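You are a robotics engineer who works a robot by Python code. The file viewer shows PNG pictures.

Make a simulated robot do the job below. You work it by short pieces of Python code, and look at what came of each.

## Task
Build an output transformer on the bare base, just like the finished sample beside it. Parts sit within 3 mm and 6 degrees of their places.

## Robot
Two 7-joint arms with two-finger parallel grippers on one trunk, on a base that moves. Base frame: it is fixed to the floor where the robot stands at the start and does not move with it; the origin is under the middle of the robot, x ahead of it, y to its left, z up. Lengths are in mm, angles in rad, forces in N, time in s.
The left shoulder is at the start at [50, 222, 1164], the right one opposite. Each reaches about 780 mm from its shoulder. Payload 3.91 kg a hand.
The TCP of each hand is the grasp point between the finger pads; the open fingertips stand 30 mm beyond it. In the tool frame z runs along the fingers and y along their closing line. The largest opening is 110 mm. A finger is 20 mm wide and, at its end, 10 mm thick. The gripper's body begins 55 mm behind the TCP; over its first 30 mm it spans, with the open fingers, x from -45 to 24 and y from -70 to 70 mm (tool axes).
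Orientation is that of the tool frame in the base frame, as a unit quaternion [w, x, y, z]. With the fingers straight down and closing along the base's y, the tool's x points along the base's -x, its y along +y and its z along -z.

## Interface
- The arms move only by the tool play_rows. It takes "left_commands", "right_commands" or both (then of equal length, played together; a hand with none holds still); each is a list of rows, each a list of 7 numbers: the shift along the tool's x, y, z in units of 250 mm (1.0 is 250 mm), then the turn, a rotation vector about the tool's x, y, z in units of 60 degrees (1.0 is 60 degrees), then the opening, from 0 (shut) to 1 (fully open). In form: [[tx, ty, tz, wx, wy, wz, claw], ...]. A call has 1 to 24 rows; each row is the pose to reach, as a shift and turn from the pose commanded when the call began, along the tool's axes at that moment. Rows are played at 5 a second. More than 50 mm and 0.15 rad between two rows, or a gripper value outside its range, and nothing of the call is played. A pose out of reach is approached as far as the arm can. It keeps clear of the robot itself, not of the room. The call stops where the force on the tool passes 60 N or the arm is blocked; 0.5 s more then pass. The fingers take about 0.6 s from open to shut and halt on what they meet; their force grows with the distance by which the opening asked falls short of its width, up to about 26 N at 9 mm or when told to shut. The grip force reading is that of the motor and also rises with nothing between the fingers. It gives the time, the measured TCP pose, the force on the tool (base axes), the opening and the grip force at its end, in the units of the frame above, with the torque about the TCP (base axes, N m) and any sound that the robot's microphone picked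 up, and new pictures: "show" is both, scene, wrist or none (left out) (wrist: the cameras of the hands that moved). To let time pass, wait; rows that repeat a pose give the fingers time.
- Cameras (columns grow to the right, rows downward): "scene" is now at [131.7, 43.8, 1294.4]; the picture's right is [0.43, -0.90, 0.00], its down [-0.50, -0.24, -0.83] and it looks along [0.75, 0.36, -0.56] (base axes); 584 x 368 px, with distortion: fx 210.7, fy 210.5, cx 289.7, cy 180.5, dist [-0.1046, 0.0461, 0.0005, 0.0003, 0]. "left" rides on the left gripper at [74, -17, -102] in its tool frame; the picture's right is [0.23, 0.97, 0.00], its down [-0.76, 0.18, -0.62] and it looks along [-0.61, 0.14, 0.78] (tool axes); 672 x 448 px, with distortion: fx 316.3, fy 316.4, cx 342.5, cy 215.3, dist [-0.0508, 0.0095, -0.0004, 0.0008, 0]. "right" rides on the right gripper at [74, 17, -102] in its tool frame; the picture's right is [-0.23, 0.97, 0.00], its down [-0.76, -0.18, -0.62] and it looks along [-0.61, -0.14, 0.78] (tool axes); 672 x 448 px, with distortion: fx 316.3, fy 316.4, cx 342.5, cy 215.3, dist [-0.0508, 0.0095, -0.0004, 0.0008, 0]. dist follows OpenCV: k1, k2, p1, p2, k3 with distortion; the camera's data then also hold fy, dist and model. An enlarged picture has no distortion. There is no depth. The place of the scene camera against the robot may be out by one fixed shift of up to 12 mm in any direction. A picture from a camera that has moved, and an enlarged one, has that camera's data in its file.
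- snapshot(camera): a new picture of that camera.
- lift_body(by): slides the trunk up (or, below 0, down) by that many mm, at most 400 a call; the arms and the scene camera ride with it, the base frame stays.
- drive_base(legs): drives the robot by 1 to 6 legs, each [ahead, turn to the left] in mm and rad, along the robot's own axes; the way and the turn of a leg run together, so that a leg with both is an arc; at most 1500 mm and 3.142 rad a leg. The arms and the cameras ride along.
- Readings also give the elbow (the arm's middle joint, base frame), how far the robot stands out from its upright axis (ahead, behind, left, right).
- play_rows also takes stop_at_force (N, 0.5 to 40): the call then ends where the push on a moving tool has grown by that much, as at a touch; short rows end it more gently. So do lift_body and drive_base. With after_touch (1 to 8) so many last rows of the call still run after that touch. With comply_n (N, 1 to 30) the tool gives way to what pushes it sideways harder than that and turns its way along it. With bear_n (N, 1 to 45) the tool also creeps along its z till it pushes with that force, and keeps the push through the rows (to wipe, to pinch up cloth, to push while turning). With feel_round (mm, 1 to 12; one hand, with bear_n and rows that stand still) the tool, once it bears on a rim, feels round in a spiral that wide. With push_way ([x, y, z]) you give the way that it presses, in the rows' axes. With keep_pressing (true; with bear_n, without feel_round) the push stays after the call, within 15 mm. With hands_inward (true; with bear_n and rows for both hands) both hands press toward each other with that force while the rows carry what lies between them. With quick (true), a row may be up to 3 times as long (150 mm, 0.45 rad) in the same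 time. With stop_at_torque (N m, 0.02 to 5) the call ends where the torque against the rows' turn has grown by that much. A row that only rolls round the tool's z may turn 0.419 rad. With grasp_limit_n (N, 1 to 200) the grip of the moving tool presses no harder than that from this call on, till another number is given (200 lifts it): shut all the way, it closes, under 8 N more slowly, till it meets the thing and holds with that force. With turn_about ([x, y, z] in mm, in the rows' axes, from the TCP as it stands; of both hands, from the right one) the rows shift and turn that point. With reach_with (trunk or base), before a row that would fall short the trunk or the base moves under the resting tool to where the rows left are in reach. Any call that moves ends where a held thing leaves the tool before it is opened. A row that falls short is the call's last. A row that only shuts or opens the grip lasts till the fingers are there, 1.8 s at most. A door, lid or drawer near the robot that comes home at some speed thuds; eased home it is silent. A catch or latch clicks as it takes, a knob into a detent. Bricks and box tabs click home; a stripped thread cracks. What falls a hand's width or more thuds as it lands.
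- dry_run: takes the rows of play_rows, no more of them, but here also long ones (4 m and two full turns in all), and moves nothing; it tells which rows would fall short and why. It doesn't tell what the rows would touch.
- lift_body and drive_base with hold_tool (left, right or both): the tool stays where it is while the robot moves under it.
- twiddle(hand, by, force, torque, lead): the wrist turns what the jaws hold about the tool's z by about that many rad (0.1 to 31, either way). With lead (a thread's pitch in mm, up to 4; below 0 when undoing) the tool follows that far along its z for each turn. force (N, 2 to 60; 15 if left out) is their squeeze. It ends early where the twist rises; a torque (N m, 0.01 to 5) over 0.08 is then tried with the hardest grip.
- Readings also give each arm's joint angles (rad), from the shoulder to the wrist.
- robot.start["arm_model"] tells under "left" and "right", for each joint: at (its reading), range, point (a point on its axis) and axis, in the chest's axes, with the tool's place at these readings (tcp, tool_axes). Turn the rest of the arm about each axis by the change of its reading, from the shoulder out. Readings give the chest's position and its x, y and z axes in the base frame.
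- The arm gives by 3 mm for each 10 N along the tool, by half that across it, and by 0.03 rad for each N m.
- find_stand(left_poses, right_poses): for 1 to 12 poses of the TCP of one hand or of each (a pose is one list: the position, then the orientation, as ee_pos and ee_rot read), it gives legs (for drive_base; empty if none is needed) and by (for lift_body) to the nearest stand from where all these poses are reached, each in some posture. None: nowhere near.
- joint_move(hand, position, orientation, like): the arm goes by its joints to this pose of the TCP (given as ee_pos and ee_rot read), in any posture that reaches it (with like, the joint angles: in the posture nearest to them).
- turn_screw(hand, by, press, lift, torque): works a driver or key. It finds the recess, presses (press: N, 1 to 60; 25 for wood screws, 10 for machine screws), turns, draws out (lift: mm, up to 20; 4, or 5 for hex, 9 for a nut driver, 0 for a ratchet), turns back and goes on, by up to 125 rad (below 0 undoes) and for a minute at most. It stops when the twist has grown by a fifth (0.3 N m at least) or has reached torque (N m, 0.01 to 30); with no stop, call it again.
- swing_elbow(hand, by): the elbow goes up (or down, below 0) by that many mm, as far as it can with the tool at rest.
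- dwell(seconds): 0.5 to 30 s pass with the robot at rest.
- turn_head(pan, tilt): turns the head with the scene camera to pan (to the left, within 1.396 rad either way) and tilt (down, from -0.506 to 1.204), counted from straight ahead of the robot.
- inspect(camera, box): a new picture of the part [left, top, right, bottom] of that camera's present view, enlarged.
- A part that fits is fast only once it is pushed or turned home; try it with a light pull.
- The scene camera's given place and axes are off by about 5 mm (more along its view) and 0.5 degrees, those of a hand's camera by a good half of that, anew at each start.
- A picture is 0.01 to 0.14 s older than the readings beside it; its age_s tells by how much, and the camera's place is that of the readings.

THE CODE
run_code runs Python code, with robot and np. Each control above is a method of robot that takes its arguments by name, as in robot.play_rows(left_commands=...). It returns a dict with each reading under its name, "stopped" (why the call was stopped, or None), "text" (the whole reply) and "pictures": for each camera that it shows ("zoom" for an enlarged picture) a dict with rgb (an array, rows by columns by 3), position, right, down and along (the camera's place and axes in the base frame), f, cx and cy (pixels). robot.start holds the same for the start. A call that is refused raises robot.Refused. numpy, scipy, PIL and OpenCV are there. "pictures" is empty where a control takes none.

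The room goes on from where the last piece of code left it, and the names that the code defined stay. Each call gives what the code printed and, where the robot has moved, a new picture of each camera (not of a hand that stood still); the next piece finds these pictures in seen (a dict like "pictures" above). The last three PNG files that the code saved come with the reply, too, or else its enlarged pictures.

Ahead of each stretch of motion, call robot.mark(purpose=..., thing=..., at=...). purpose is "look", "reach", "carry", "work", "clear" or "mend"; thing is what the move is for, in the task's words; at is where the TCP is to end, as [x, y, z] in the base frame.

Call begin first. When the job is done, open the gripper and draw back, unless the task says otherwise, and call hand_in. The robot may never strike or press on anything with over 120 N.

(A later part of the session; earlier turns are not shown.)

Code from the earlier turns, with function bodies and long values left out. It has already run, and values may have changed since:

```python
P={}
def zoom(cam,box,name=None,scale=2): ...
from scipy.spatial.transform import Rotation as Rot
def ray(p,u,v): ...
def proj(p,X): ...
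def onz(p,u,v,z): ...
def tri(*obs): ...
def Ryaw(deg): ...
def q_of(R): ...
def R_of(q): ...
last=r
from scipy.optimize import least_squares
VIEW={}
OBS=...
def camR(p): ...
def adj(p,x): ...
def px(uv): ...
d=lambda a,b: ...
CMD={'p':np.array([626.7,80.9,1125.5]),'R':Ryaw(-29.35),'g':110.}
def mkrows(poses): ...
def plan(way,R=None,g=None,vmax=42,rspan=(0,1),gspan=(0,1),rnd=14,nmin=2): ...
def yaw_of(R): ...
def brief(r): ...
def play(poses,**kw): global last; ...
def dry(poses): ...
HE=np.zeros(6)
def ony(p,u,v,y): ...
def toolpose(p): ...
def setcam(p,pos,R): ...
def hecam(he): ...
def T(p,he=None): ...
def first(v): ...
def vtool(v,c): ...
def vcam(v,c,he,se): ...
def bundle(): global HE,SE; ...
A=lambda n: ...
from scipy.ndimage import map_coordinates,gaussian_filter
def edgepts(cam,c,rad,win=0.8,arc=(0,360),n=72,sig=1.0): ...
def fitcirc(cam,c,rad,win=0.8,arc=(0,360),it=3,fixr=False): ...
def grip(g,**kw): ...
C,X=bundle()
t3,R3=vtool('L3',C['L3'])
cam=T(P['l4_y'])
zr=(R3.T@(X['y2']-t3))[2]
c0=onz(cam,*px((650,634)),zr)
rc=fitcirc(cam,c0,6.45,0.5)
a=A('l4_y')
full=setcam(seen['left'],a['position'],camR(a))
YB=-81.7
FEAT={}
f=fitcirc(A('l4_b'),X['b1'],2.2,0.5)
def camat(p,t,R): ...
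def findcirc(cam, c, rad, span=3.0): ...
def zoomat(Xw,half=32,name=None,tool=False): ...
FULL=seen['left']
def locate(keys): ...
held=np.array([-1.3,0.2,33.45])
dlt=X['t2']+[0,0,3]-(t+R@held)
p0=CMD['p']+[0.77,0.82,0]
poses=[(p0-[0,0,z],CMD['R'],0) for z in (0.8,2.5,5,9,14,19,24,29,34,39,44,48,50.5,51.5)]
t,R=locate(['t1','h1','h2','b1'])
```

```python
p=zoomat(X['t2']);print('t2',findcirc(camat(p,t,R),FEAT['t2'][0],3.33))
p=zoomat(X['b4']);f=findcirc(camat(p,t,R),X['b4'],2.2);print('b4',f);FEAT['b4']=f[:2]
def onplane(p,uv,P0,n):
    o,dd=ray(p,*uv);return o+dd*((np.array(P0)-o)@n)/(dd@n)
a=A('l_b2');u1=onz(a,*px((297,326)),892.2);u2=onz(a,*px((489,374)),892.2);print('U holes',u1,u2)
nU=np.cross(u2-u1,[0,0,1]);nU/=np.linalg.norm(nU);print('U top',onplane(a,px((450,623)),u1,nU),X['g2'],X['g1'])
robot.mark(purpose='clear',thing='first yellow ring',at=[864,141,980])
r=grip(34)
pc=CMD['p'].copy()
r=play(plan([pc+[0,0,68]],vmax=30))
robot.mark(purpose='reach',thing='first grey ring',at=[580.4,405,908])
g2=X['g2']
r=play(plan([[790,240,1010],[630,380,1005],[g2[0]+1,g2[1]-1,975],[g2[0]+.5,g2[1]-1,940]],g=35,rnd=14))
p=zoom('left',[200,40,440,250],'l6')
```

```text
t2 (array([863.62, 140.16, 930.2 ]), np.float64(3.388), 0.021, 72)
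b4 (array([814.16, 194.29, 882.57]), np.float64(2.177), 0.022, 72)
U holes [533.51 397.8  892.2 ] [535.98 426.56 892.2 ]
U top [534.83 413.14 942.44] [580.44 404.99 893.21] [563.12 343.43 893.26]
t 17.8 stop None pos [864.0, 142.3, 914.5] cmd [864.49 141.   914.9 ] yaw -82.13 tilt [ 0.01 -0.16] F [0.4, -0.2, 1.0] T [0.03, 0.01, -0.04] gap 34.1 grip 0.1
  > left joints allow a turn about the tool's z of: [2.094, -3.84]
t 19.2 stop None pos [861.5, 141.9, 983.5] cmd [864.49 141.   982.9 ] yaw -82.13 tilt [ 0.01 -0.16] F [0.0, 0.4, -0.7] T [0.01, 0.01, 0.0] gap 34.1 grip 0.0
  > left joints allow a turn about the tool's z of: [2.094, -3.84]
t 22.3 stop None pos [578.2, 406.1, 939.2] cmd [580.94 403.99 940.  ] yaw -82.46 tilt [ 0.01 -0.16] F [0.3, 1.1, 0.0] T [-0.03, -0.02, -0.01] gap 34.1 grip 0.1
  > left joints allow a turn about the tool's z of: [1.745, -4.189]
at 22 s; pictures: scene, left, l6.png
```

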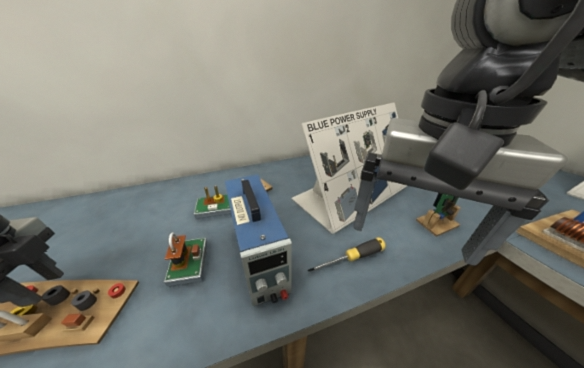

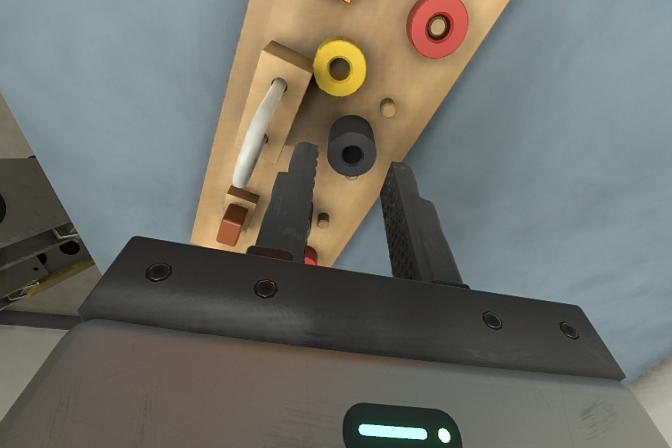

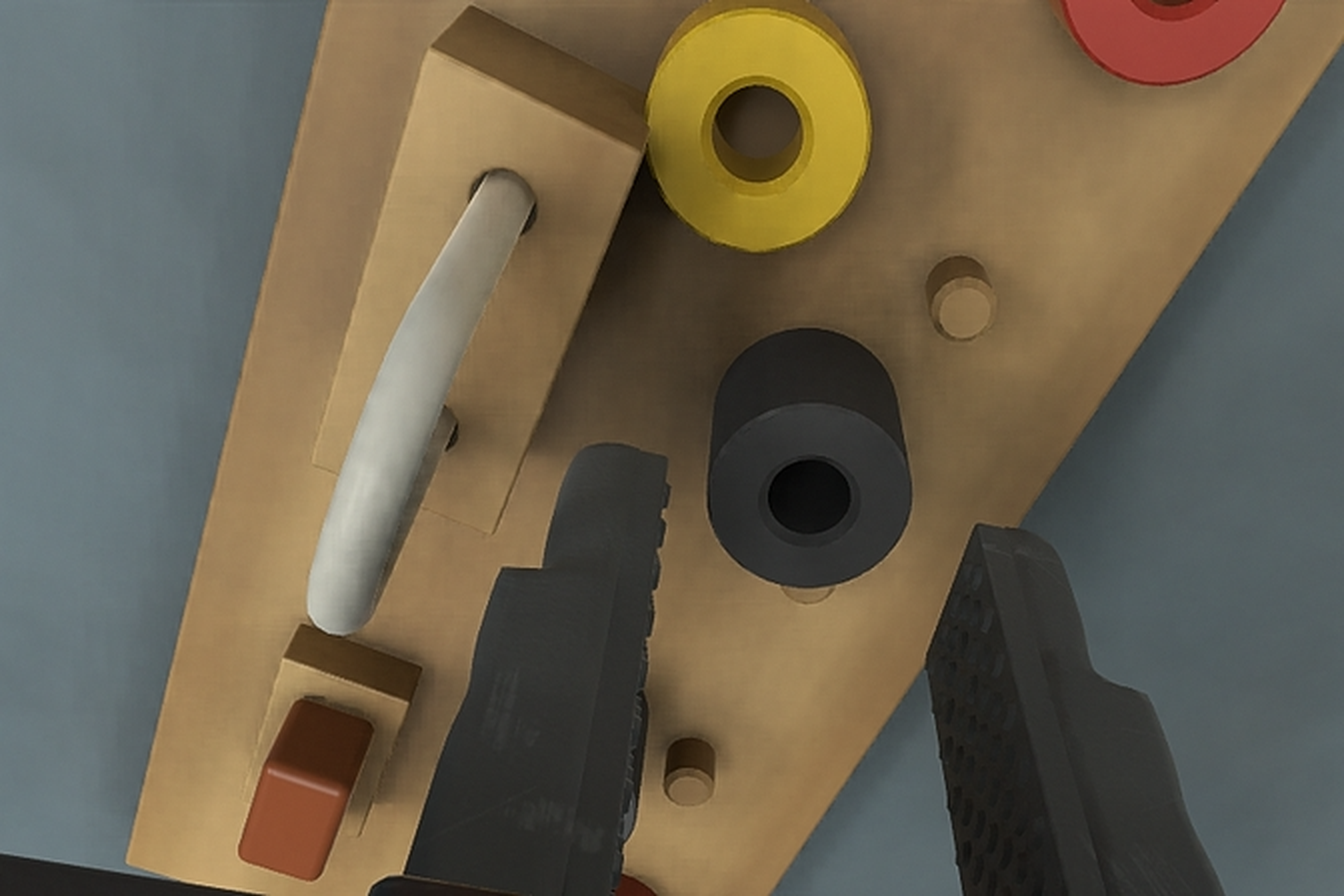

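```python
VIEW['l6']='L6';OBS['l6']=dict(g2=(809,501),y1=(758,136),ub3=(430,48),ub4=(642,151),ub1=(313,463),ub2=(493,534),peg1=(688,791),c1=(127,863),cb2=(284,657))
C,X=bundle()
t,R=vtool('L6',C['L6']);print('tool',t,yaw_of(R),np.degrees(R[:2,2]),'minus cmd',t-CMD['p'])
print({k:X[k].round(1).tolist() for k in X if k[0] in 'gyut' or k[:2]=='cb'})
a=A('l6')
for k in ('g2','y1'):
    print(k,fitcirc(a,X[k],6.4,0.5),fitcirc(a,X[k]-[0,0,1.2],5.25,0.5),fitcirc(a,X[k]-[0,0,.5],12.8,0.7,(200,360)))
print('in tool',R.T@(X['g2']-t))
```

```text
HE [ 1.56 -4.36 -1.34] [-0.   -0.01  0.  ] SE [1.35 1.85 2.02] [0.25 0.39 0.32] [0.06 0.44]
tool [579.35 405.48 939.36] -82.33093176682151 [ 0.12 -0.08] minus cmd [-1.59  1.49 -0.64]
{'cb1': [516.9, 313.9, 878.5], 'cb2': [519.7, 345.3, 878.3], 'cb3': [536.2, 312.4, 878.7], 'g1': [563.1, 343.6, 893.6], 'g2': [580.5, 405.2, 893.5], 't1': [859.1, 169.3, 931.0], 't2': [863.4, 140.6, 930.8], 'ub1': [521.1, 387.8, 892.3], 'ub2': [544.4, 385.9, 892.5], 'ub3': [525.2, 438.8, 892.4], 'ub4': [548.6, 437.1, 892.5], 'y1': [560.4, 440.2, 881.3], 'y2': [599.5, 517.2, 881.2]}
g2 (array([580.55, 405.1 , 893.45]), np.float64(6.442), 0.051, 72) (array([580.53, 405.15, 892.25]), np.float64(5.221), 0.025, 72) (array([580.54, 405.17, 892.95]), np.float64(12.965), 0.026, 72)
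y1 (array([560.4 , 440.11, 881.35]), np.float64(6.452), 0.025, 72) (array([560.39, 440.11, 880.15]), np.float64(5.229), 0.023, 72) (array([560.44, 440.03, 880.85]), np.float64(12.622), 0.069, 72)
in tool [-0.34  1.01 45.91]
at 22 s; pictures: none, as the robot has not moved
```

```python
T1=np.array([859.35,169.1,930.7]);T2=np.array([863.5,140.35,930.7])
dlt=X['g2']+[0,0,14.5]-t
r=play(plan([CMD['p']+[dlt[0],dlt[1],-12],CMD['p']+dlt],vmax=14,rnd=4))
r=grip(0,grasp_limit_n=20)
assert 22<r['left_finger_gap']<27
def ring_in_hand(z0,name=None):
    p=zoomat(np.array([0,0,z0]),40,name,tool=True);cam=T(p)
    f=findcirc(cam,np.array([0,0,z0+1.2]),5.24);c=f[0];o=cam['position']
    f2=fitcirc(cam,c-[0,0,.7],13.0,0.5,(125,235))
    print(' ring in hand',f,f2);return c
c=ring_in_hand(14.5)
robot.mark(purpose='carry',thing='first grey ring onto the right tube',at=[863.5,141,934])
held=np.array([c[0],c[1],14.5+25.4])
goal=T2+[0,0,5]-CMD['R']@held+[1.3,-1.0,0]
pc=CMD['p'].copy()
r=play(plan([pc+[0,0,50],[650,340,1010],[830,175,1015],goal+[0,0,25],goal],rnd=10))
c=ring_in_hand(14.5);held[:2]=c[:2]
t,R=locate(['t1','h1','h2','b1']);print('miss',t+R@held-T2)
p=zoom('left',[250,70,450,250],'l7',1)
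p=zoom('scene',[185,165,240,220],'s7',1)
```

```text
t 23.5 stop None pos [580.6, 405.7, 908.5] cmd [582.08 403.72 908.59] yaw -82.46 tilt [ 0.01 -0.16] F [-0.3, 0.7, 0.4] T [0.01, 0.01, 0.03] gap 34.1 grip 0.0
  > left joints allow a turn about the tool's z of: [1.745, -4.189]
t 24.4 stop None pos [580.3, 405.6, 908.4] cmd [582.08 403.72 908.59] yaw -82.46 tilt [ 0.01 -0.16] F [-0.3, -0.3, 0.1] T [0.0, 0.02, 0.0] gap 24.0 grip 17.9
  > left joints allow a turn about the tool's z of: [1.745, -4.189]
 ring in hand (array([ 0.63,  0.03, 15.7 ]), np.float64(5.226), 0.001, 72) (array([ 0.61,  0.03, 15.  ]), np.float64(12.896), 0.002, 72)
t 27.7 stop None pos [862.1, 139.4, 975.9] cmd [864.86 138.72 975.6 ] yaw -82.46 tilt [ 0.01 -0.16] F [0.1, -0.6, -0.9] T [-0.01, -0.03, -0.01] gap 23.7 grip 17.4
  > left joints allow a turn about the tool's z of: [2.094, -3.84]
 ring in hand (array([ 0.67,  0.01, 15.7 ]), np.float64(5.224), 0.001, 72) (array([ 0.68,  0.  , 15.  ]), np.float64(12.9), 0.024, 72)
  t1 [-0.67  0.63  0.  ] (np.float64(3.339), 0.001, 72);  h1 [-0.5   0.75  0.  ] (np.float64(1.804), 0.023, 72);  h2 [-0.52  0.79  0.  ] (np.float64(1.813), 0.022, 72);  b1 [-0.56  0.35  0.  ] (np.float64(2.168), 0.022, 72);
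 located [862.69 139.03 976.8 ] yaw -82.32 tilt [-0.01 -0.16] res mm [-0.    0.   -0.02  0.02 -0.01  0.    0.03 -0.03] minus cmd [-2.17  0.31  1.2 ]
miss [-0.9  -0.76  6.2 ]
at 28 s; pictures: scene, left, l7.png, s7.png
```

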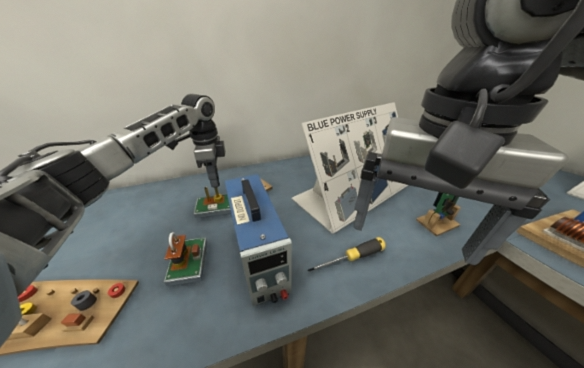

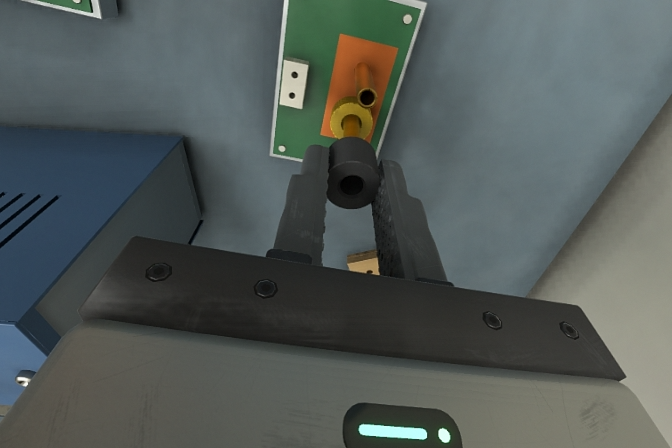

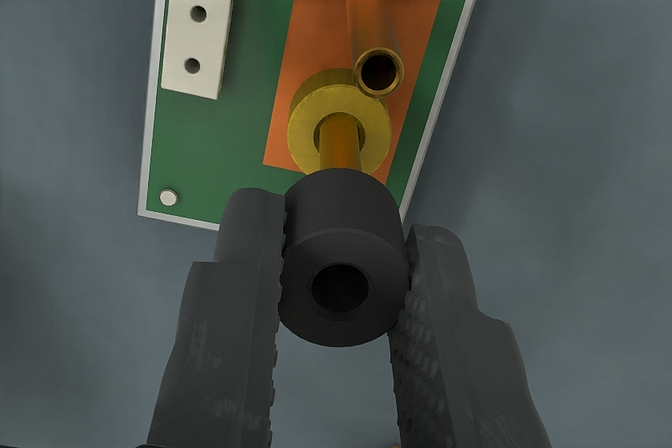

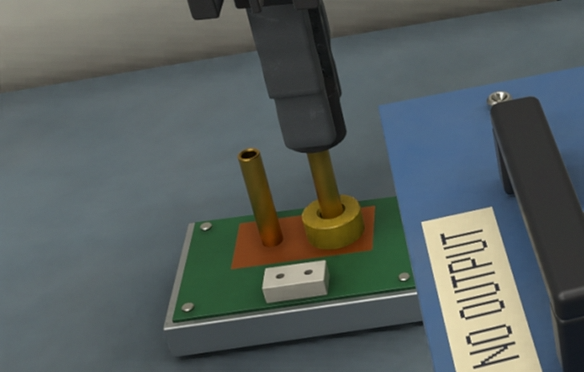

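```python
p0=CMD['p']+[0.8,0.6,0]
poses=[(p0-[0,0,z],CMD['R'],0) for z in (2,5,8,12,17,22,27,32,37,40.5,42)]
r=play(poses,stop_at_force=6)
t,R=locate(['t1','h1','h2','b4']);print('ring bottom',t+R@held,T2)
p=zoom('left',[250,70,450,250],'l8',1)
p=zoom('scene',[185,165,240,220],'s8',1)
```

```text
t 30.2 stop None pos [864.6, 140.3, 933.5] cmd [865.66 139.32 933.6 ] yaw -82.46 tilt [-0.08 -0.09] F [-2.7, 0.3, 1.6] T [0.03, 0.05, 0.01] gap 23.7 grip 16.6
  > left joints allow a turn about the tool's z of: [2.094, -3.84]
  t1 [0.5  0.35 0.  ] (np.float64(3.334), 0.017, 72);  h1 [0.7  0.58 0.  ] (np.float64(1.816), 0.043, 72);  h2 [0.67 0.63 0.  ] (np.float64(1.834), 0.043, 72);  b4 [0.79 0.39 0.  ] (np.float64(2.167), 0.022, 72);
 located [863.99 140.15 934.16] yaw -82.37 tilt [-0.11 -0.2 ] res mm [ 0.   -0.06  0.01  0.03 -0.01  0.02  0.   -0.  ] minus cmd [-1.67  0.83  0.56]
ring bottom [863.84 140.68 894.26] [863.5  140.35 930.7 ]
at 30 s; pictures: scene, left, l8.png, s8.png
```

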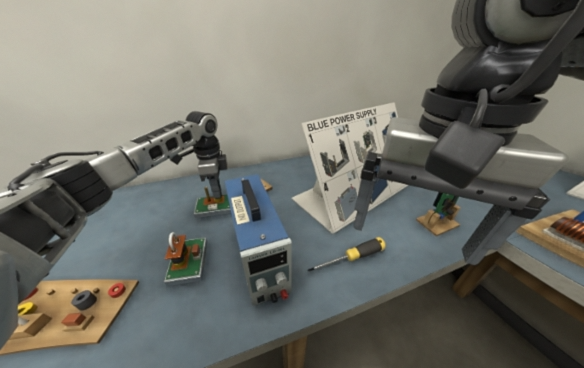

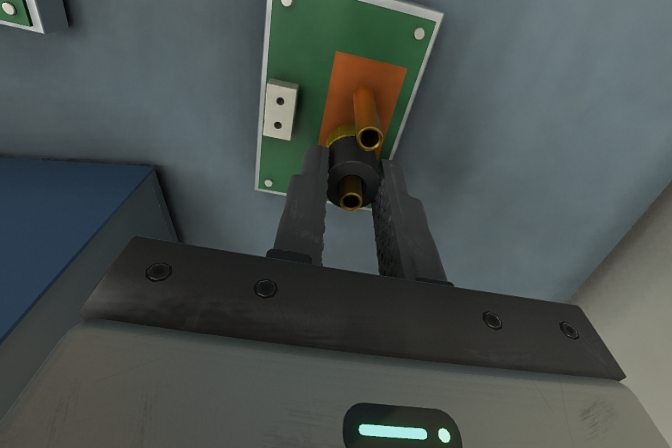

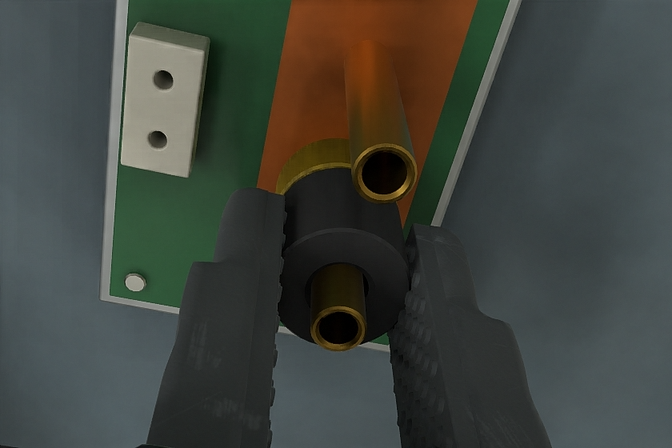

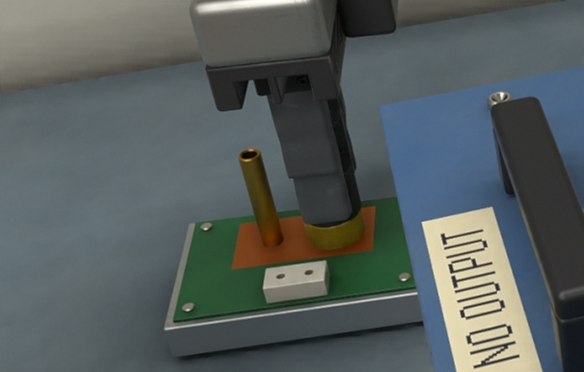

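```python
a=A('l6');peg3=onz(a,*px((963,313)),877.3);print(peg3,X['pc'],X['pd'],X['ub4'])
seg=lambda a_,b_: np.linspace(a_[:2],b_[:2],80)
circ=lambda c,r_: np.array([c[:2]+r_*np.array([np.cos(u),np.sin(u)]) for u in np.linspace(0,6.28,60)])
obst={'block':np.r_[seg(X['ub2'],X['ub4']),seg(X['ub3'],X['ub4'])],'plate':np.r_[seg(X['pc'],X['pd']),seg(X['pc'],X['pb'])],'peg':circ(peg3,4.3),'red':circ(X['r2'],13.2)}
def clear(c,yaw,off,gap,obst,th=10):
    R=Ryaw(yaw)[:2,:2];t=c[:2]-R@[off,0];out={}
    for k,Q in obst.items():
        q=abs((Q-t)@R);dx=q[:,0]-10;dy=np.maximum(q[:,1]-(gap/2+th),12.5-q[:,1])
        out[k]=round(float(np.min(np.where((dx>0)&(dy>0),np.hypot(dx,dy),np.maximum(dx,dy)))),1)
    return out
res_=[(min(clear(X['y1'],y,o,32,obst).values()),y,o,clear(X['y1'],y,o,32,obst)) for y in range(-30,70,2) for o in (-4,-3,-2,-1,0,1,2,3,4,5)]
for x in sorted(res_,key=lambda x:-x[0])[:14]: print(x)
cam=T(P['l6']);print('finger outer',[ (lambda o,dd:o+dd*(9-o[0])/dd[0])(*ray(cam,*px(uv))) for uv in [(566,470),(543,565),(498,570),(470,700),(410,860),(667,458)]])
```

```text
[592.42 428.96 877.3 ] [555.08 467.15 880.48] [523.63 469.66 880.5 ] [548.6  437.06 892.53]
(4.2, -10, 5, {'block': 4.2, 'plate': 4.9, 'peg': 15.4, 'red': 5.9})
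(4.0, -8, 5, {'block': 5.1, 'plate': 4.0, 'peg': 14.8, 'red': 6.2})
(3.5, 66, 5, {'block': 3.5, 'plate': 3.6, 'peg': 3.5, 'red': 16.4})
(3.3, -12, 5, {'block': 3.3, 'plate': 5.8, 'peg': 16.0, 'red': 5.6})
(3.3, 42, -3, {'block': 3.3, 'plate': 3.5, 'peg': 5.7, 'red': 29.9})
(3.2, -10, 4, {'block': 3.2, 'plate': 3.9, 'peg': 16.4, 'red': 6.6})
(3.2, 38, -4, {'block': 3.8, 'plate': 3.2, 'peg': 8.2, 'red': 29.9})
(3.2, 40, -4, {'block': 3.2, 'plate': 3.7, 'peg': 7.4, 'red': 30.4})
(3.2, 44, -2, {'block': 3.4, 'plate': 3.2, 'peg': 4.1, 'red': 28.9})
(3.2, 62, 4, {'block': 3.6, 'plate': 3.2, 'peg': 3.2, 'red': 18.6})
(3.1, -6, 5, {'block': 6.0, 'plate': 3.1, 'peg': 14.3, 'red': 6.7})
(3.1, 64, 4, {'block': 3.1, 'plate': 3.9, 'peg': 3.4, 'red': 18.0})
(3.1, 68, 5, {'block': 3.1, 'plate': 4.3, 'peg': 3.6, 'red': 15.7})
(3.0, -8, 4, {'block': 4.1, 'plate': 3.0, 'peg': 15.8, 'red': 7.0})
finger outer [array([  9.  , -28.15,  23.03]), array([  9.  , -27.95,   3.75]), array([  9.  , -31.76,   1.39]), array([  9.  , -30.81, -18.35]), array([  9.  , -31.58, -37.12]), array([  9.  , -17.87,  30.6 ])]
at 30 s; pictures: none, as the robot has not moved
```

```python
robot.mark(purpose='clear',thing='first grey ring',at=[864,141,982])
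r=grip(32)
r=play(plan([CMD['p']+[0,0,48]],vmax=30))
Ry=Ryaw(-9);gy=X['y1']-Ry@[4.5,0,0]+[0,0,20.5];OFF=np.array([1.6,-1.4,0])
robot.mark(purpose='reach',thing='second yellow ring',at=gy.tolist())
r=play(plan([[800,240,1012],[615,410,1008],gy+OFF+[0,0,75],gy+OFF+[0,0,33]],Ry,rspan=(0.08,0.8),rnd=14))
p=zoom('left',[215,40,475,260],'l9')
```

```text
t 30.8 stop None pos [865.9, 140.1, 933.3] cmd [865.66 139.32 933.6 ] yaw -82.46 tilt [ 0.01 -0.16] F [-0.5, 0.1, -0.2] T [-0.01, -0.02, -0.05] gap 31.7 grip 0.0
  > left joints allow a turn about the tool's z of: [2.094, -3.84]
t 31.8 stop None pos [863.5, 140.3, 981.7] cmd [865.66 139.32 981.6 ] yaw -82.46 tilt [ 0.01 -0.16] F [1.0, -0.6, 0.4] T [0.03, -0.02, -0.02] gap 31.7 grip 0.1
  > left joints allow a turn about the tool's z of: [2.094, -3.84]
t 35.1 stop None pos [563.5, 439.4, 934.8] cmd [566.47 438.11 934.85] yaw -9.18 tilt [0.01 0.11] F [-0.5, 0.4, -0.2] T [-0.02, 0.01, -0.01] gap 31.7 grip 0.1
  > left joints allow a turn about the tool's z of: [2.793, -3.142]
at 35 s; pictures: scene, left, l9.png
```

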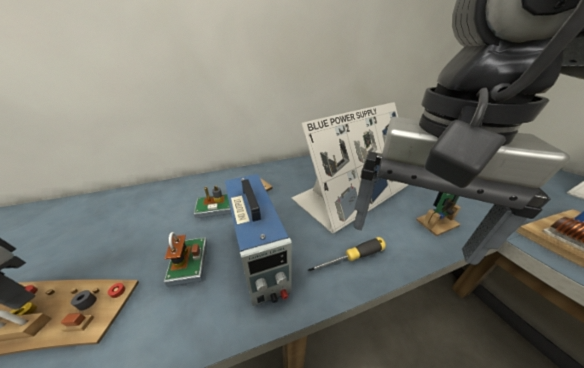

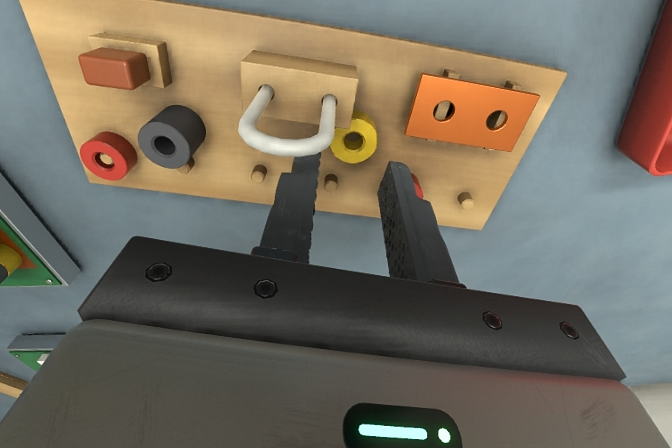

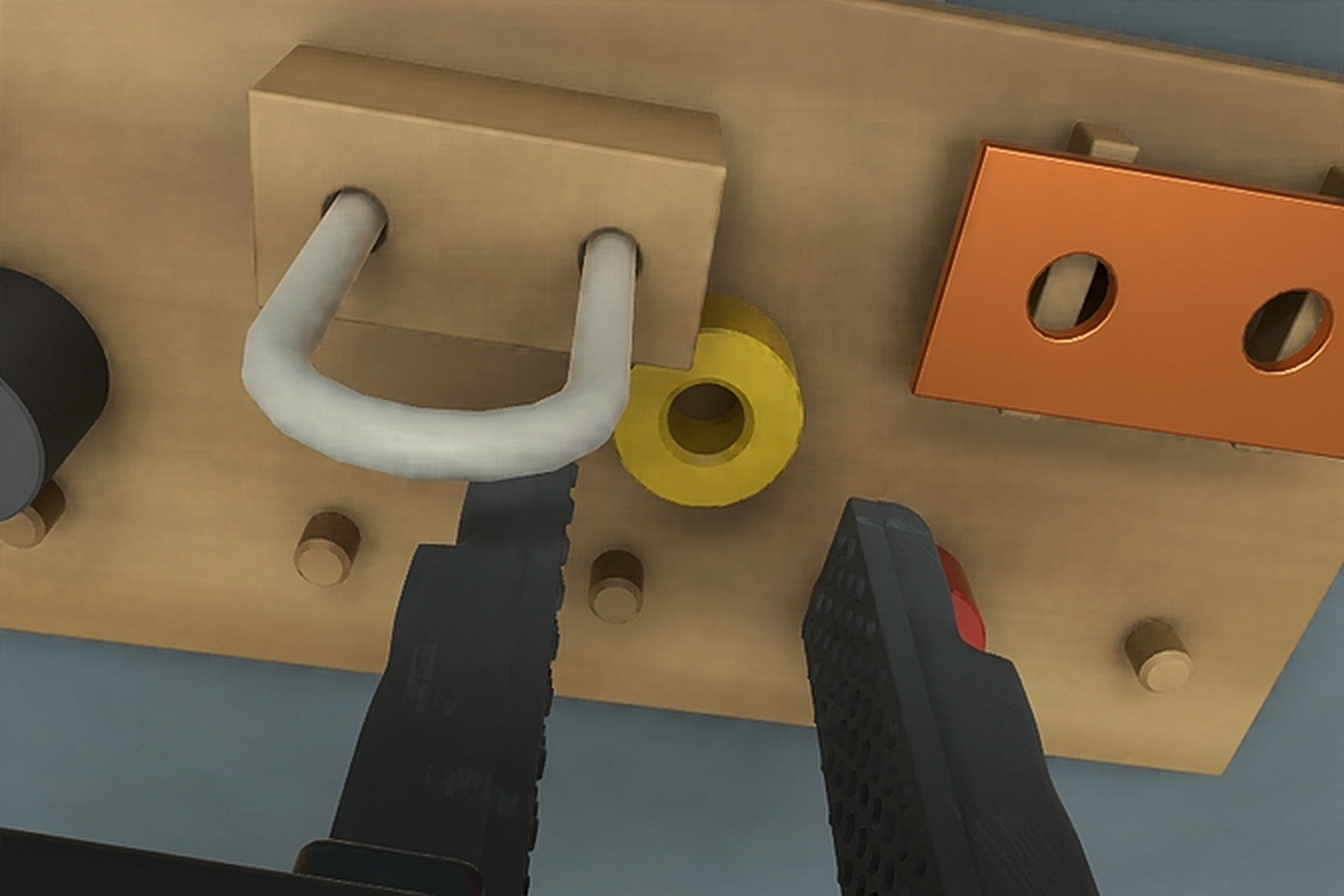

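```python
VIEW['l9']='L9';OBS['l9']=dict(y1=(706,422),ub1=(249,93),ub3=(726,168),ub4=(691,369),pd=(985,147),pc=(913,394),ph1=(1072,296),ph2=(1289,331),c3=(1221,774),peg2=(322,565))
C,X=bundle()
t,R=vtool('L9',C['L9']);print('tool',t,yaw_of(R),np.degrees(R[:2,2]),'minus cmd',t-CMD['p'])
print({k:X[k].round(1).tolist() for k in X if k[0] in 'gyup' or k[:2]=='cb'})
print('in tool',R.T@(X['y1']-t))
p=zoom('left',[60,15,220,180],'l9_c')
p=zoom('left',[225,65,365,165],'l9_u');VIEW['l9_c']=VIEW['l9_u']='L9'
```

```text
HE [ 1.65 -4.48 -1.47] [-0.04 -0.01 -0.  ] SE [1.3  1.75 1.93] [0.25 0.38 0.33] [0.07 0.49]
tool [564.48 438.8  934.79] -9.19658859751836 [0.03 0.08] minus cmd [-1.99  0.69 -0.06]
{'cb1': [516.9, 314.1, 878.7], 'cb2': [519.6, 345.5, 878.5], 'cb3': [536.2, 312.6, 878.9], 'g1': [563.1, 343.8, 893.8], 'g2': [580.5, 405.4, 893.7], 'pa': [529.4, 532.2, 883.5], 'pb': [559.8, 528.5, 881.1], 'pc': [555.1, 467.5, 880.7], 'pd': [523.7, 470.0, 880.7], 'peg1': [585.1, 341.9, 878.3], 'peg2': [588.9, 386.0, 877.9], 'ph1': [540.6, 484.8, 881.2], 'ph2': [542.9, 513.7, 881.3], 'ub1': [521.1, 388.0, 892.5], 'ub2': [544.4, 386.1, 892.7], 'ub3': [525.2, 439.1, 892.6], 'ub4': [548.6, 437.2, 892.5], 'y1': [560.4, 440.4, 881.5], 'y2': [599.4, 517.5, 881.4]}
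in tool [ 4.26  0.89 53.26]
at 35 s; pictures: l9_c.png, l9_u.png
```

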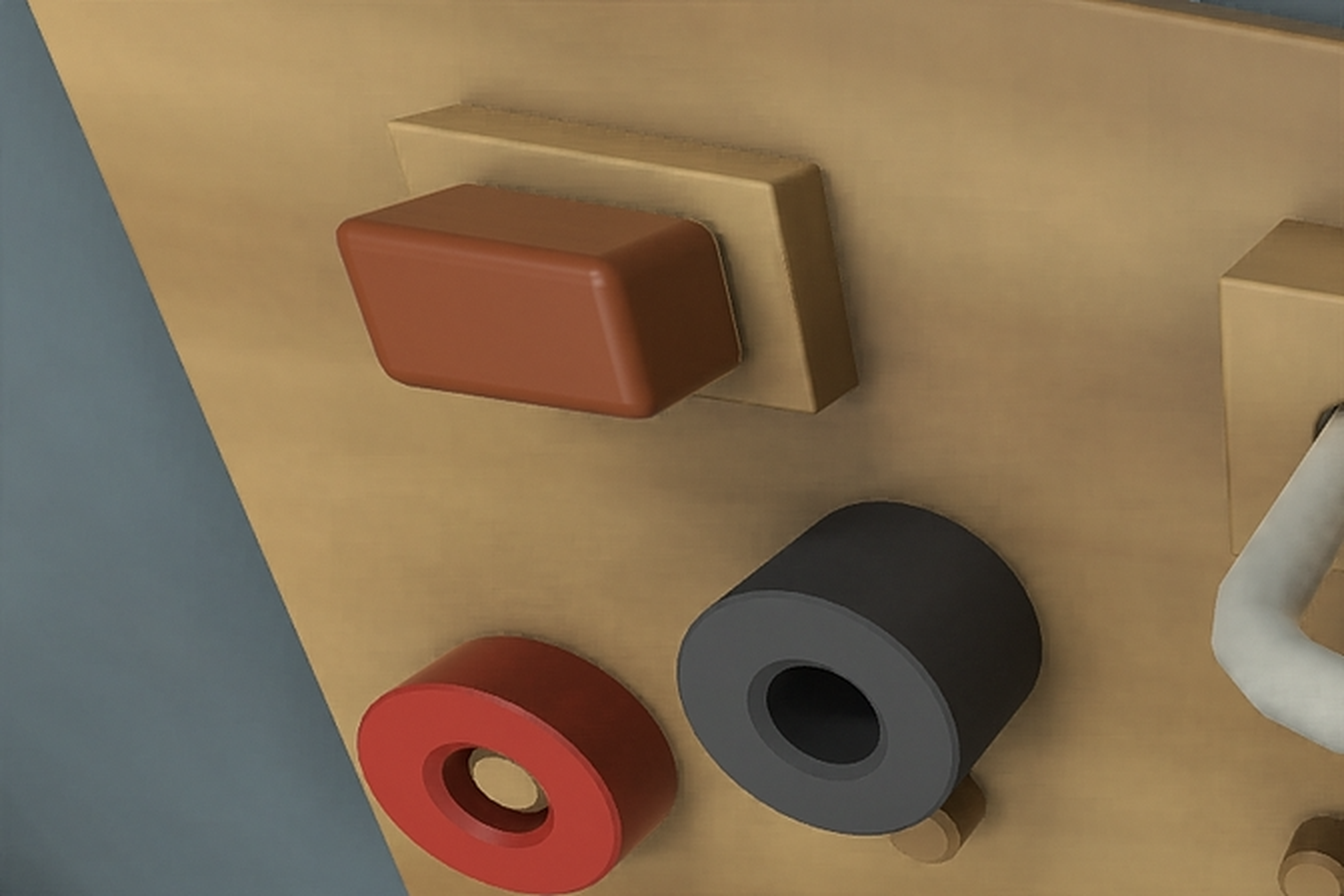

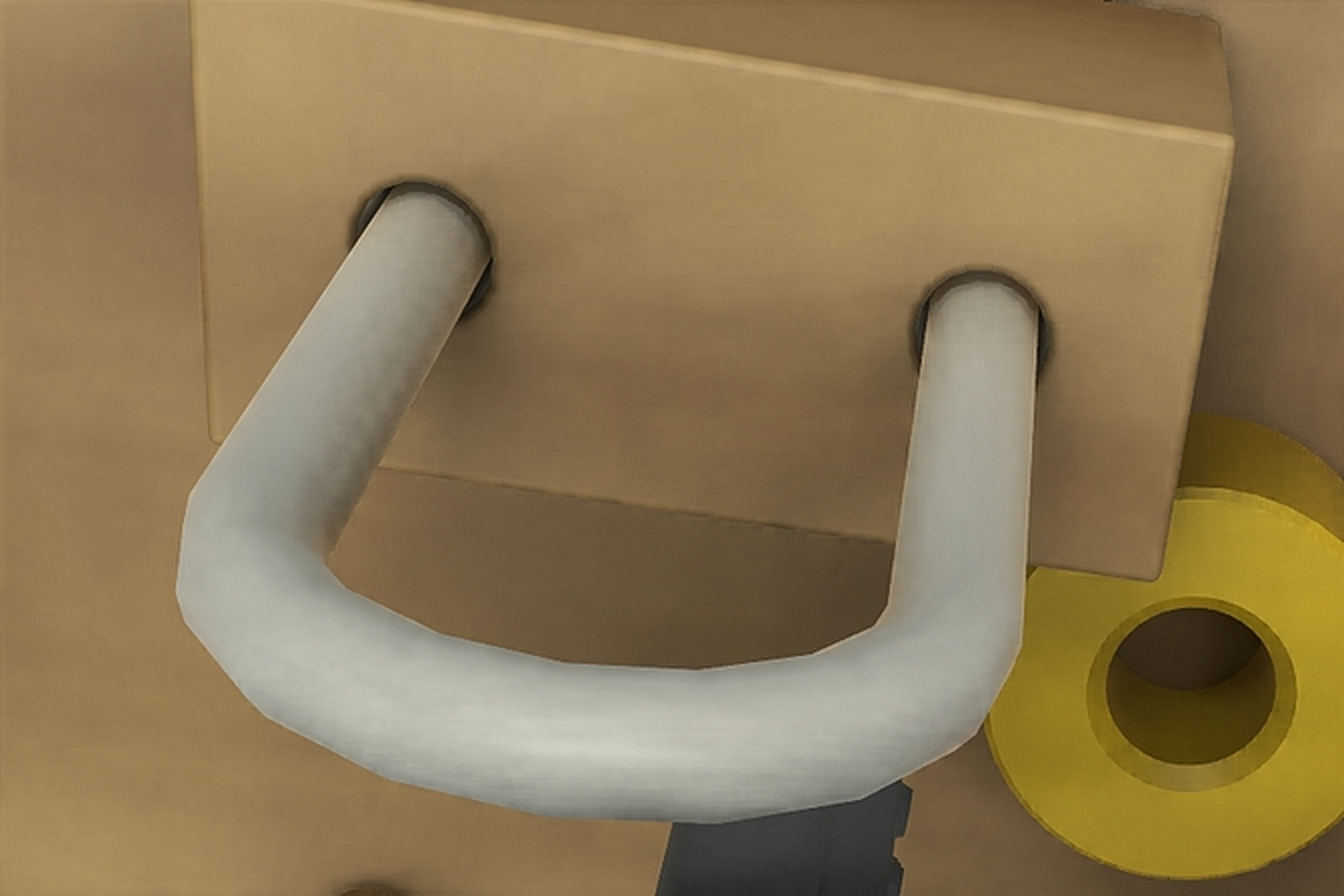

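```python
dlt=X['y1']-R@[4.0,0,21]-t;print(dlt)
r=play(plan([CMD['p']+[dlt[0],dlt[1],-10],CMD['p']+dlt],vmax=12,rnd=4))
assert np.linalg.norm(r['left_wrist_force'])<3
r=grip(0,grasp_limit_n=20)
assert 22<r['left_finger_gap']<27
def ring_in_hand(z0,x0=0,name=None):
    p=zoomat(np.array([x0,0,z0]),40,name,tool=True);cam=T(p)
    f=findcirc(cam,np.array([x0,0,z0+1.2]),5.24);c=f[0]
    f2=fitcirc(cam,c-[0,0,.7],13.0,0.5,(125,235))
    print(' ring in hand',f,f2);return c
c=ring_in_hand(21,4.5)
robot.mark(purpose='carry',thing='second yellow ring onto the left tube',at=[860,165,916])
held=np.array([c[0],c[1],34.0]);RB_=Ryaw(YB)
goal=T1+[0,0,4]-RB_@held+[1.8,-0.6,0]
pc=CMD['p'].copy()
r=play(plan([pc+[4,0,20],pc+[10,0,65],[660,360,1010],[830,200,1010],goal+[0,0,25],goal],RB_,rspan=(0.17,0.85),rnd=10))
c=ring_in_hand(21,4.5);held[:2]=c[:2]
t,R=locate(['h1','h2','b1','b4']);print('miss',t+R@held-T1)
p=zoom('left',[250,70,450,250],'l10',1)
p=zoom('scene',[185,165,240,220],'s10',1)
```

```text
[ -0.1    0.97 -32.26]
t 36.4 stop None pos [565.1, 441.0, 902.7] cmd [566.37 439.07 902.59] yaw -9.18 tilt [0.01 0.11] F [-0.4, -0.5, -0.1] T [0.02, 0.02, -0.03] gap 31.7 grip 0.1
  > left joints allow a turn about the tool's z of: [2.793, -3.142]
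t 37.2 stop None pos [565.2, 441.1, 902.7] cmd [566.37 439.07 902.59] yaw -9.18 tilt [0.12 0.11] F [-0.2, -0.4, 0.2] T [0.0, 0.01, -0.04] gap 25.2 grip 18.1
  > left joints allow a turn about the tool's z of: [2.793, -3.142]
 ring in hand (array([ 4.39,  0.11, 22.2 ]), np.float64(5.258), 0.002, 72) (array([ 4.01,  0.12, 21.5 ]), np.float64(12.63), 0.032, 72)
t 40.9 stop None pos [859.9, 165.1, 968.0] cmd [861.67 164.14 968.7 ] yaw -81.65 tilt [0. 0.] F [-0.1, -0.8, -0.2] T [0.0, -0.01, 0.03] gap 24.7 grip 17.3
  > left joints allow a turn about the tool's z of: [2.094, -3.84]
 ring in hand (array([ 4.36,  0.12, 22.2 ]), np.float64(5.26), 0.001, 72) (array([ 4.27,  0.1 , 21.5 ]), np.float64(12.949), 0.022, 72)
  h1 [-0.23  1.15  0.  ] (np.float64(1.811), 0.023, 72);  h2 [-0.21  1.24  0.  ] (np.float64(1.816), 0.045, 72);  b1 [-0.49  0.9   0.  ] (np.float64(2.425), 0.045, 72);  b4 [-0.18  0.92  0.  ] (np.float64(2.163), 0.02, 72);
 located [860.14 164.4  969.02] yaw -81.66 tilt [ 0.   -0.01] res mm [-0.01 -0.01  0.01  0.01 -0.    0.   -0.   -0.01] minus cmd [-1.53  0.26  0.32]
miss [ 0.28 -0.38  4.32]
at 41 s; pictures: scene, left, l10.png, s10.png
```

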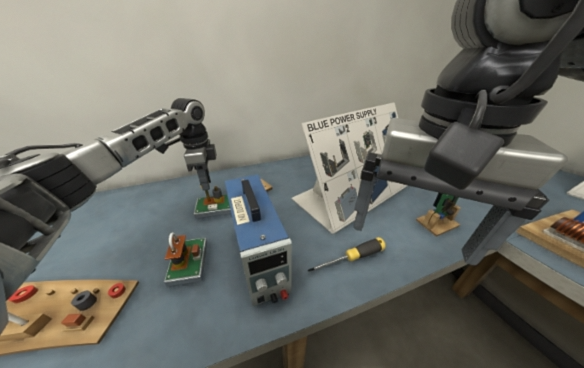

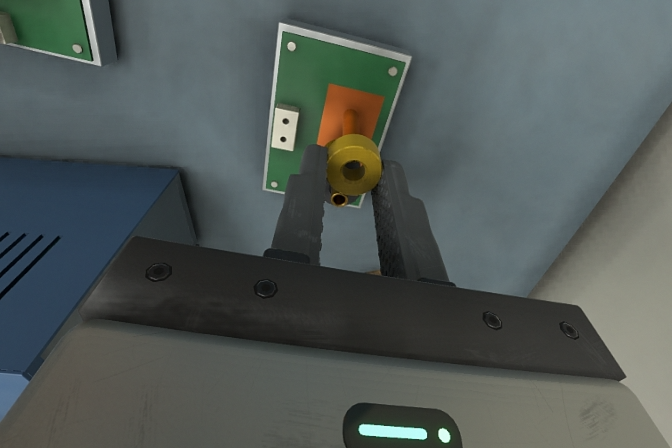

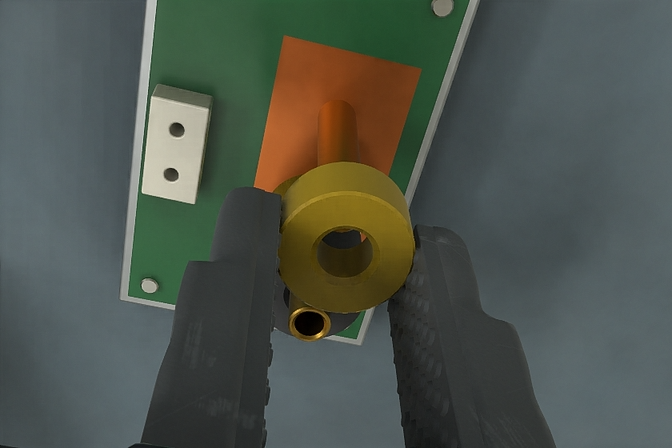

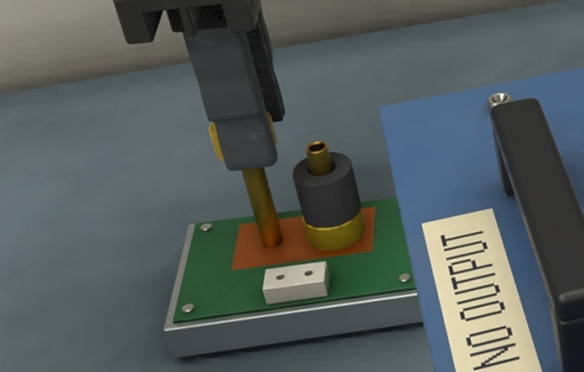

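```python
p0=CMD['p']+[-0.4,0.25,0]
poses=[(p0-[0.3*z/53,0.3*z/53,z],CMD['R'],0) for z in (1.5,4,7.5,12,17,22,27,32,37,42,47,51,53.3)]
r=play(poses,stop_at_force=6)
t,R=locate(['t1','h1','h2','b4']);print('ring bottom',t+R@held,T1)
p=zoom('left',[250,70,450,250],'l11',1)
p=zoom('scene',[185,165,240,220],'s11',1)
a=A('l9_c');print('g1',fitcirc(a,X['g1']-[0,0,1.2],5.24,0.6))
# capacitor's top face from two views
for k,u9,u6 in (('near left',(598,276),(274,772)),('far left',(638,404),(336,792))):
    print(k,tri((a,*px(u9)),(A('l6'),*px(u6))))
```

```text
t 43.8 stop None pos [859.3, 166.2, 915.3] cmd [860.97 164.08 915.4 ] yaw -81.65 tilt [0. 0.] F [0.1, 0.1, -0.7] T [0.01, -0.01, 0.03] gap 24.7 grip 17.9
  > left joints allow a turn about the tool's z of: [2.094, -3.84]
  t1 [-0.04  0.9   0.  ] (np.float64(3.376), 0.022, 72);  h1 [-0.09  1.34  0.  ] (np.float64(1.844), 0.046, 72);  h2 [-0.08  1.31  0.  ] (np.float64(1.882), 0.044, 72);  b4 [-0.07  1.28  0.  ] (np.float64(2.181), 0.022, 72);
 located [859.39 165.01 915.12] yaw -81.60 tilt [-0.06 -0.26] res mm [-0.   -0.07 -0.    0.07  0.02  0.01 -0.01 -0.01] minus cmd [-1.58  0.93 -0.28]
ring bottom [858.84 169.19 881.1 ] [859.35 169.1  930.7 ]
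g1 (array([563.27, 343.98, 892.57]), np.float64(5.216), 0.023, 72)
near left (array([523.76, 338.19, 895.17]), array([0.23, 0.23]))
far left (array([533.05, 339.22, 897.11]), array([0.1, 0.1]))
at 44 s; pictures: scene, left, l11.png, s11.png
```

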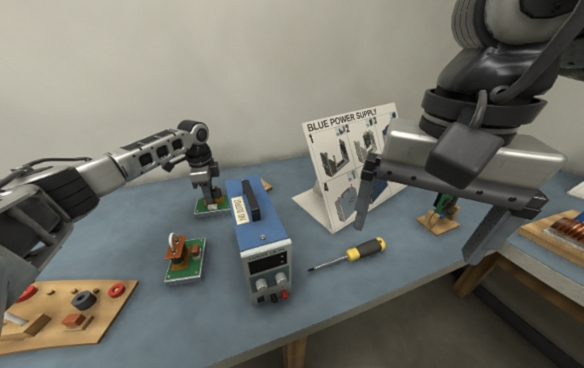

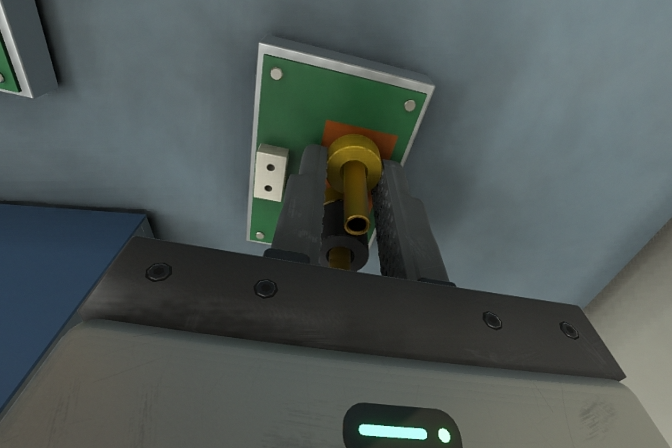

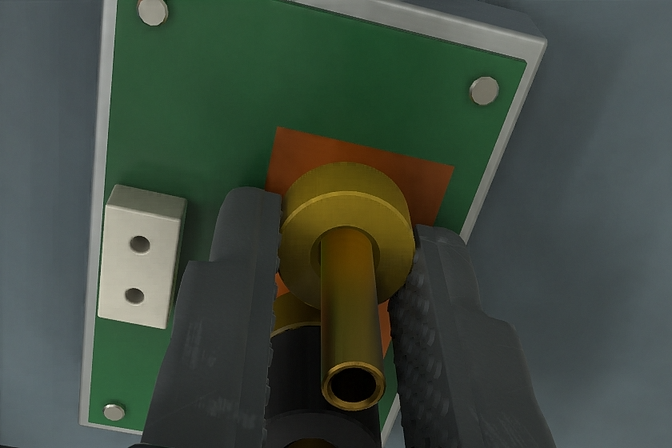

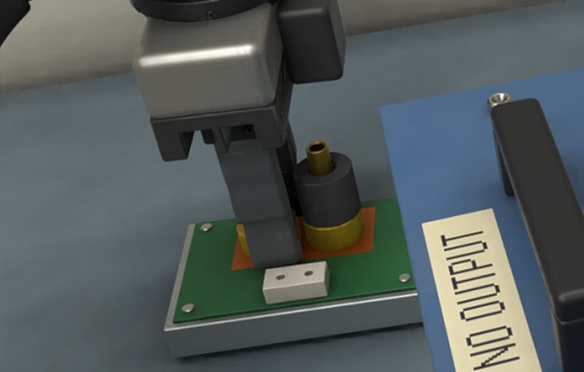

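```python
robot.mark(purpose='clear',thing='second yellow ring',at=[860,165,982])
r=grip(33)
r=play(plan([CMD['p']+[0,0,66]],vmax=30))
G1=np.array([563.27,343.98,893.8]);Rg=Ryaw(-30);gy=G1+[0,0,14.5];OFF=np.array([1.8,-1.0,0])
robot.mark(purpose='reach',thing='second grey ring',at=gy.tolist())
r=play(plan([[800,260,1015],[620,338,1008],gy+OFF+[0,0,70],gy+OFF+[0,0,30]],Rg,rspan=(0.2,0.85),rnd=14))
a=A('l9_c');FEAT['g1']=fitcirc(a,X['g1']-[0,0,1.2],5.24,0.6)[:2];FEAT['r1']=findcirc(a,X['r1']-[0,0,0],6.45)[:2]
a=A('l9');FEAT['ph1']=findcirc(a,X['ph1'],5.8)[:2];print(FEAT['ph1'],FEAT['r1'])
t,R=locate(['g1']);print('in tool',R.T@(G1-t))
p=zoom('left',[215,20,475,240],'l12')
```

```text
t 44.4 stop None pos [859.3, 166.2, 915.2] cmd [860.97 164.08 915.4 ] yaw -81.65 tilt [0. 0.] F [0.0, 0.5, 0.3] T [0.04, 0.03, 0.03] gap 32.8 grip 0.1
  > left joints allow a turn about the tool's z of: [2.094, -3.84]
t 45.6 stop None pos [858.7, 165.8, 980.5] cmd [860.97 164.08 981.4 ] yaw -81.65 tilt [0. 0.] F [-0.2, 0.3, 0.1] T [0.01, -0.02, -0.01] gap 32.8 grip 0.1
  > left joints allow a turn about the tool's z of: [2.094, -3.84]
t 48.9 stop None pos [563.5, 346.3, 937.8] cmd [565.07 342.98 938.3 ] yaw -29.91 tilt [ 0.11 -0.03] F [-0.3, -0.1, -0.7] T [0.05, 0.0, -0.02] gap 32.8 grip 0.1
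  > left joints allow a turn about the tool's z of: [2.793, -2.967]
(array([540.5 , 484.75, 881.16]), np.float64(5.566)) (array([581.39, 298.39, 881.52]), np.float64(6.402))
  g1 [-0.07  1.51  0.  ] (np.float64(5.23), 0.001, 72);
 located [563.5  344.81 937.94] yaw -29.91 tilt [ 0.11 -0.03] res mm [0. 0.] minus cmd [-1.57  1.83 -0.36]
in tool [-0.13 -0.85 44.14]
at 49 s; pictures: scene, left, l12.png
```

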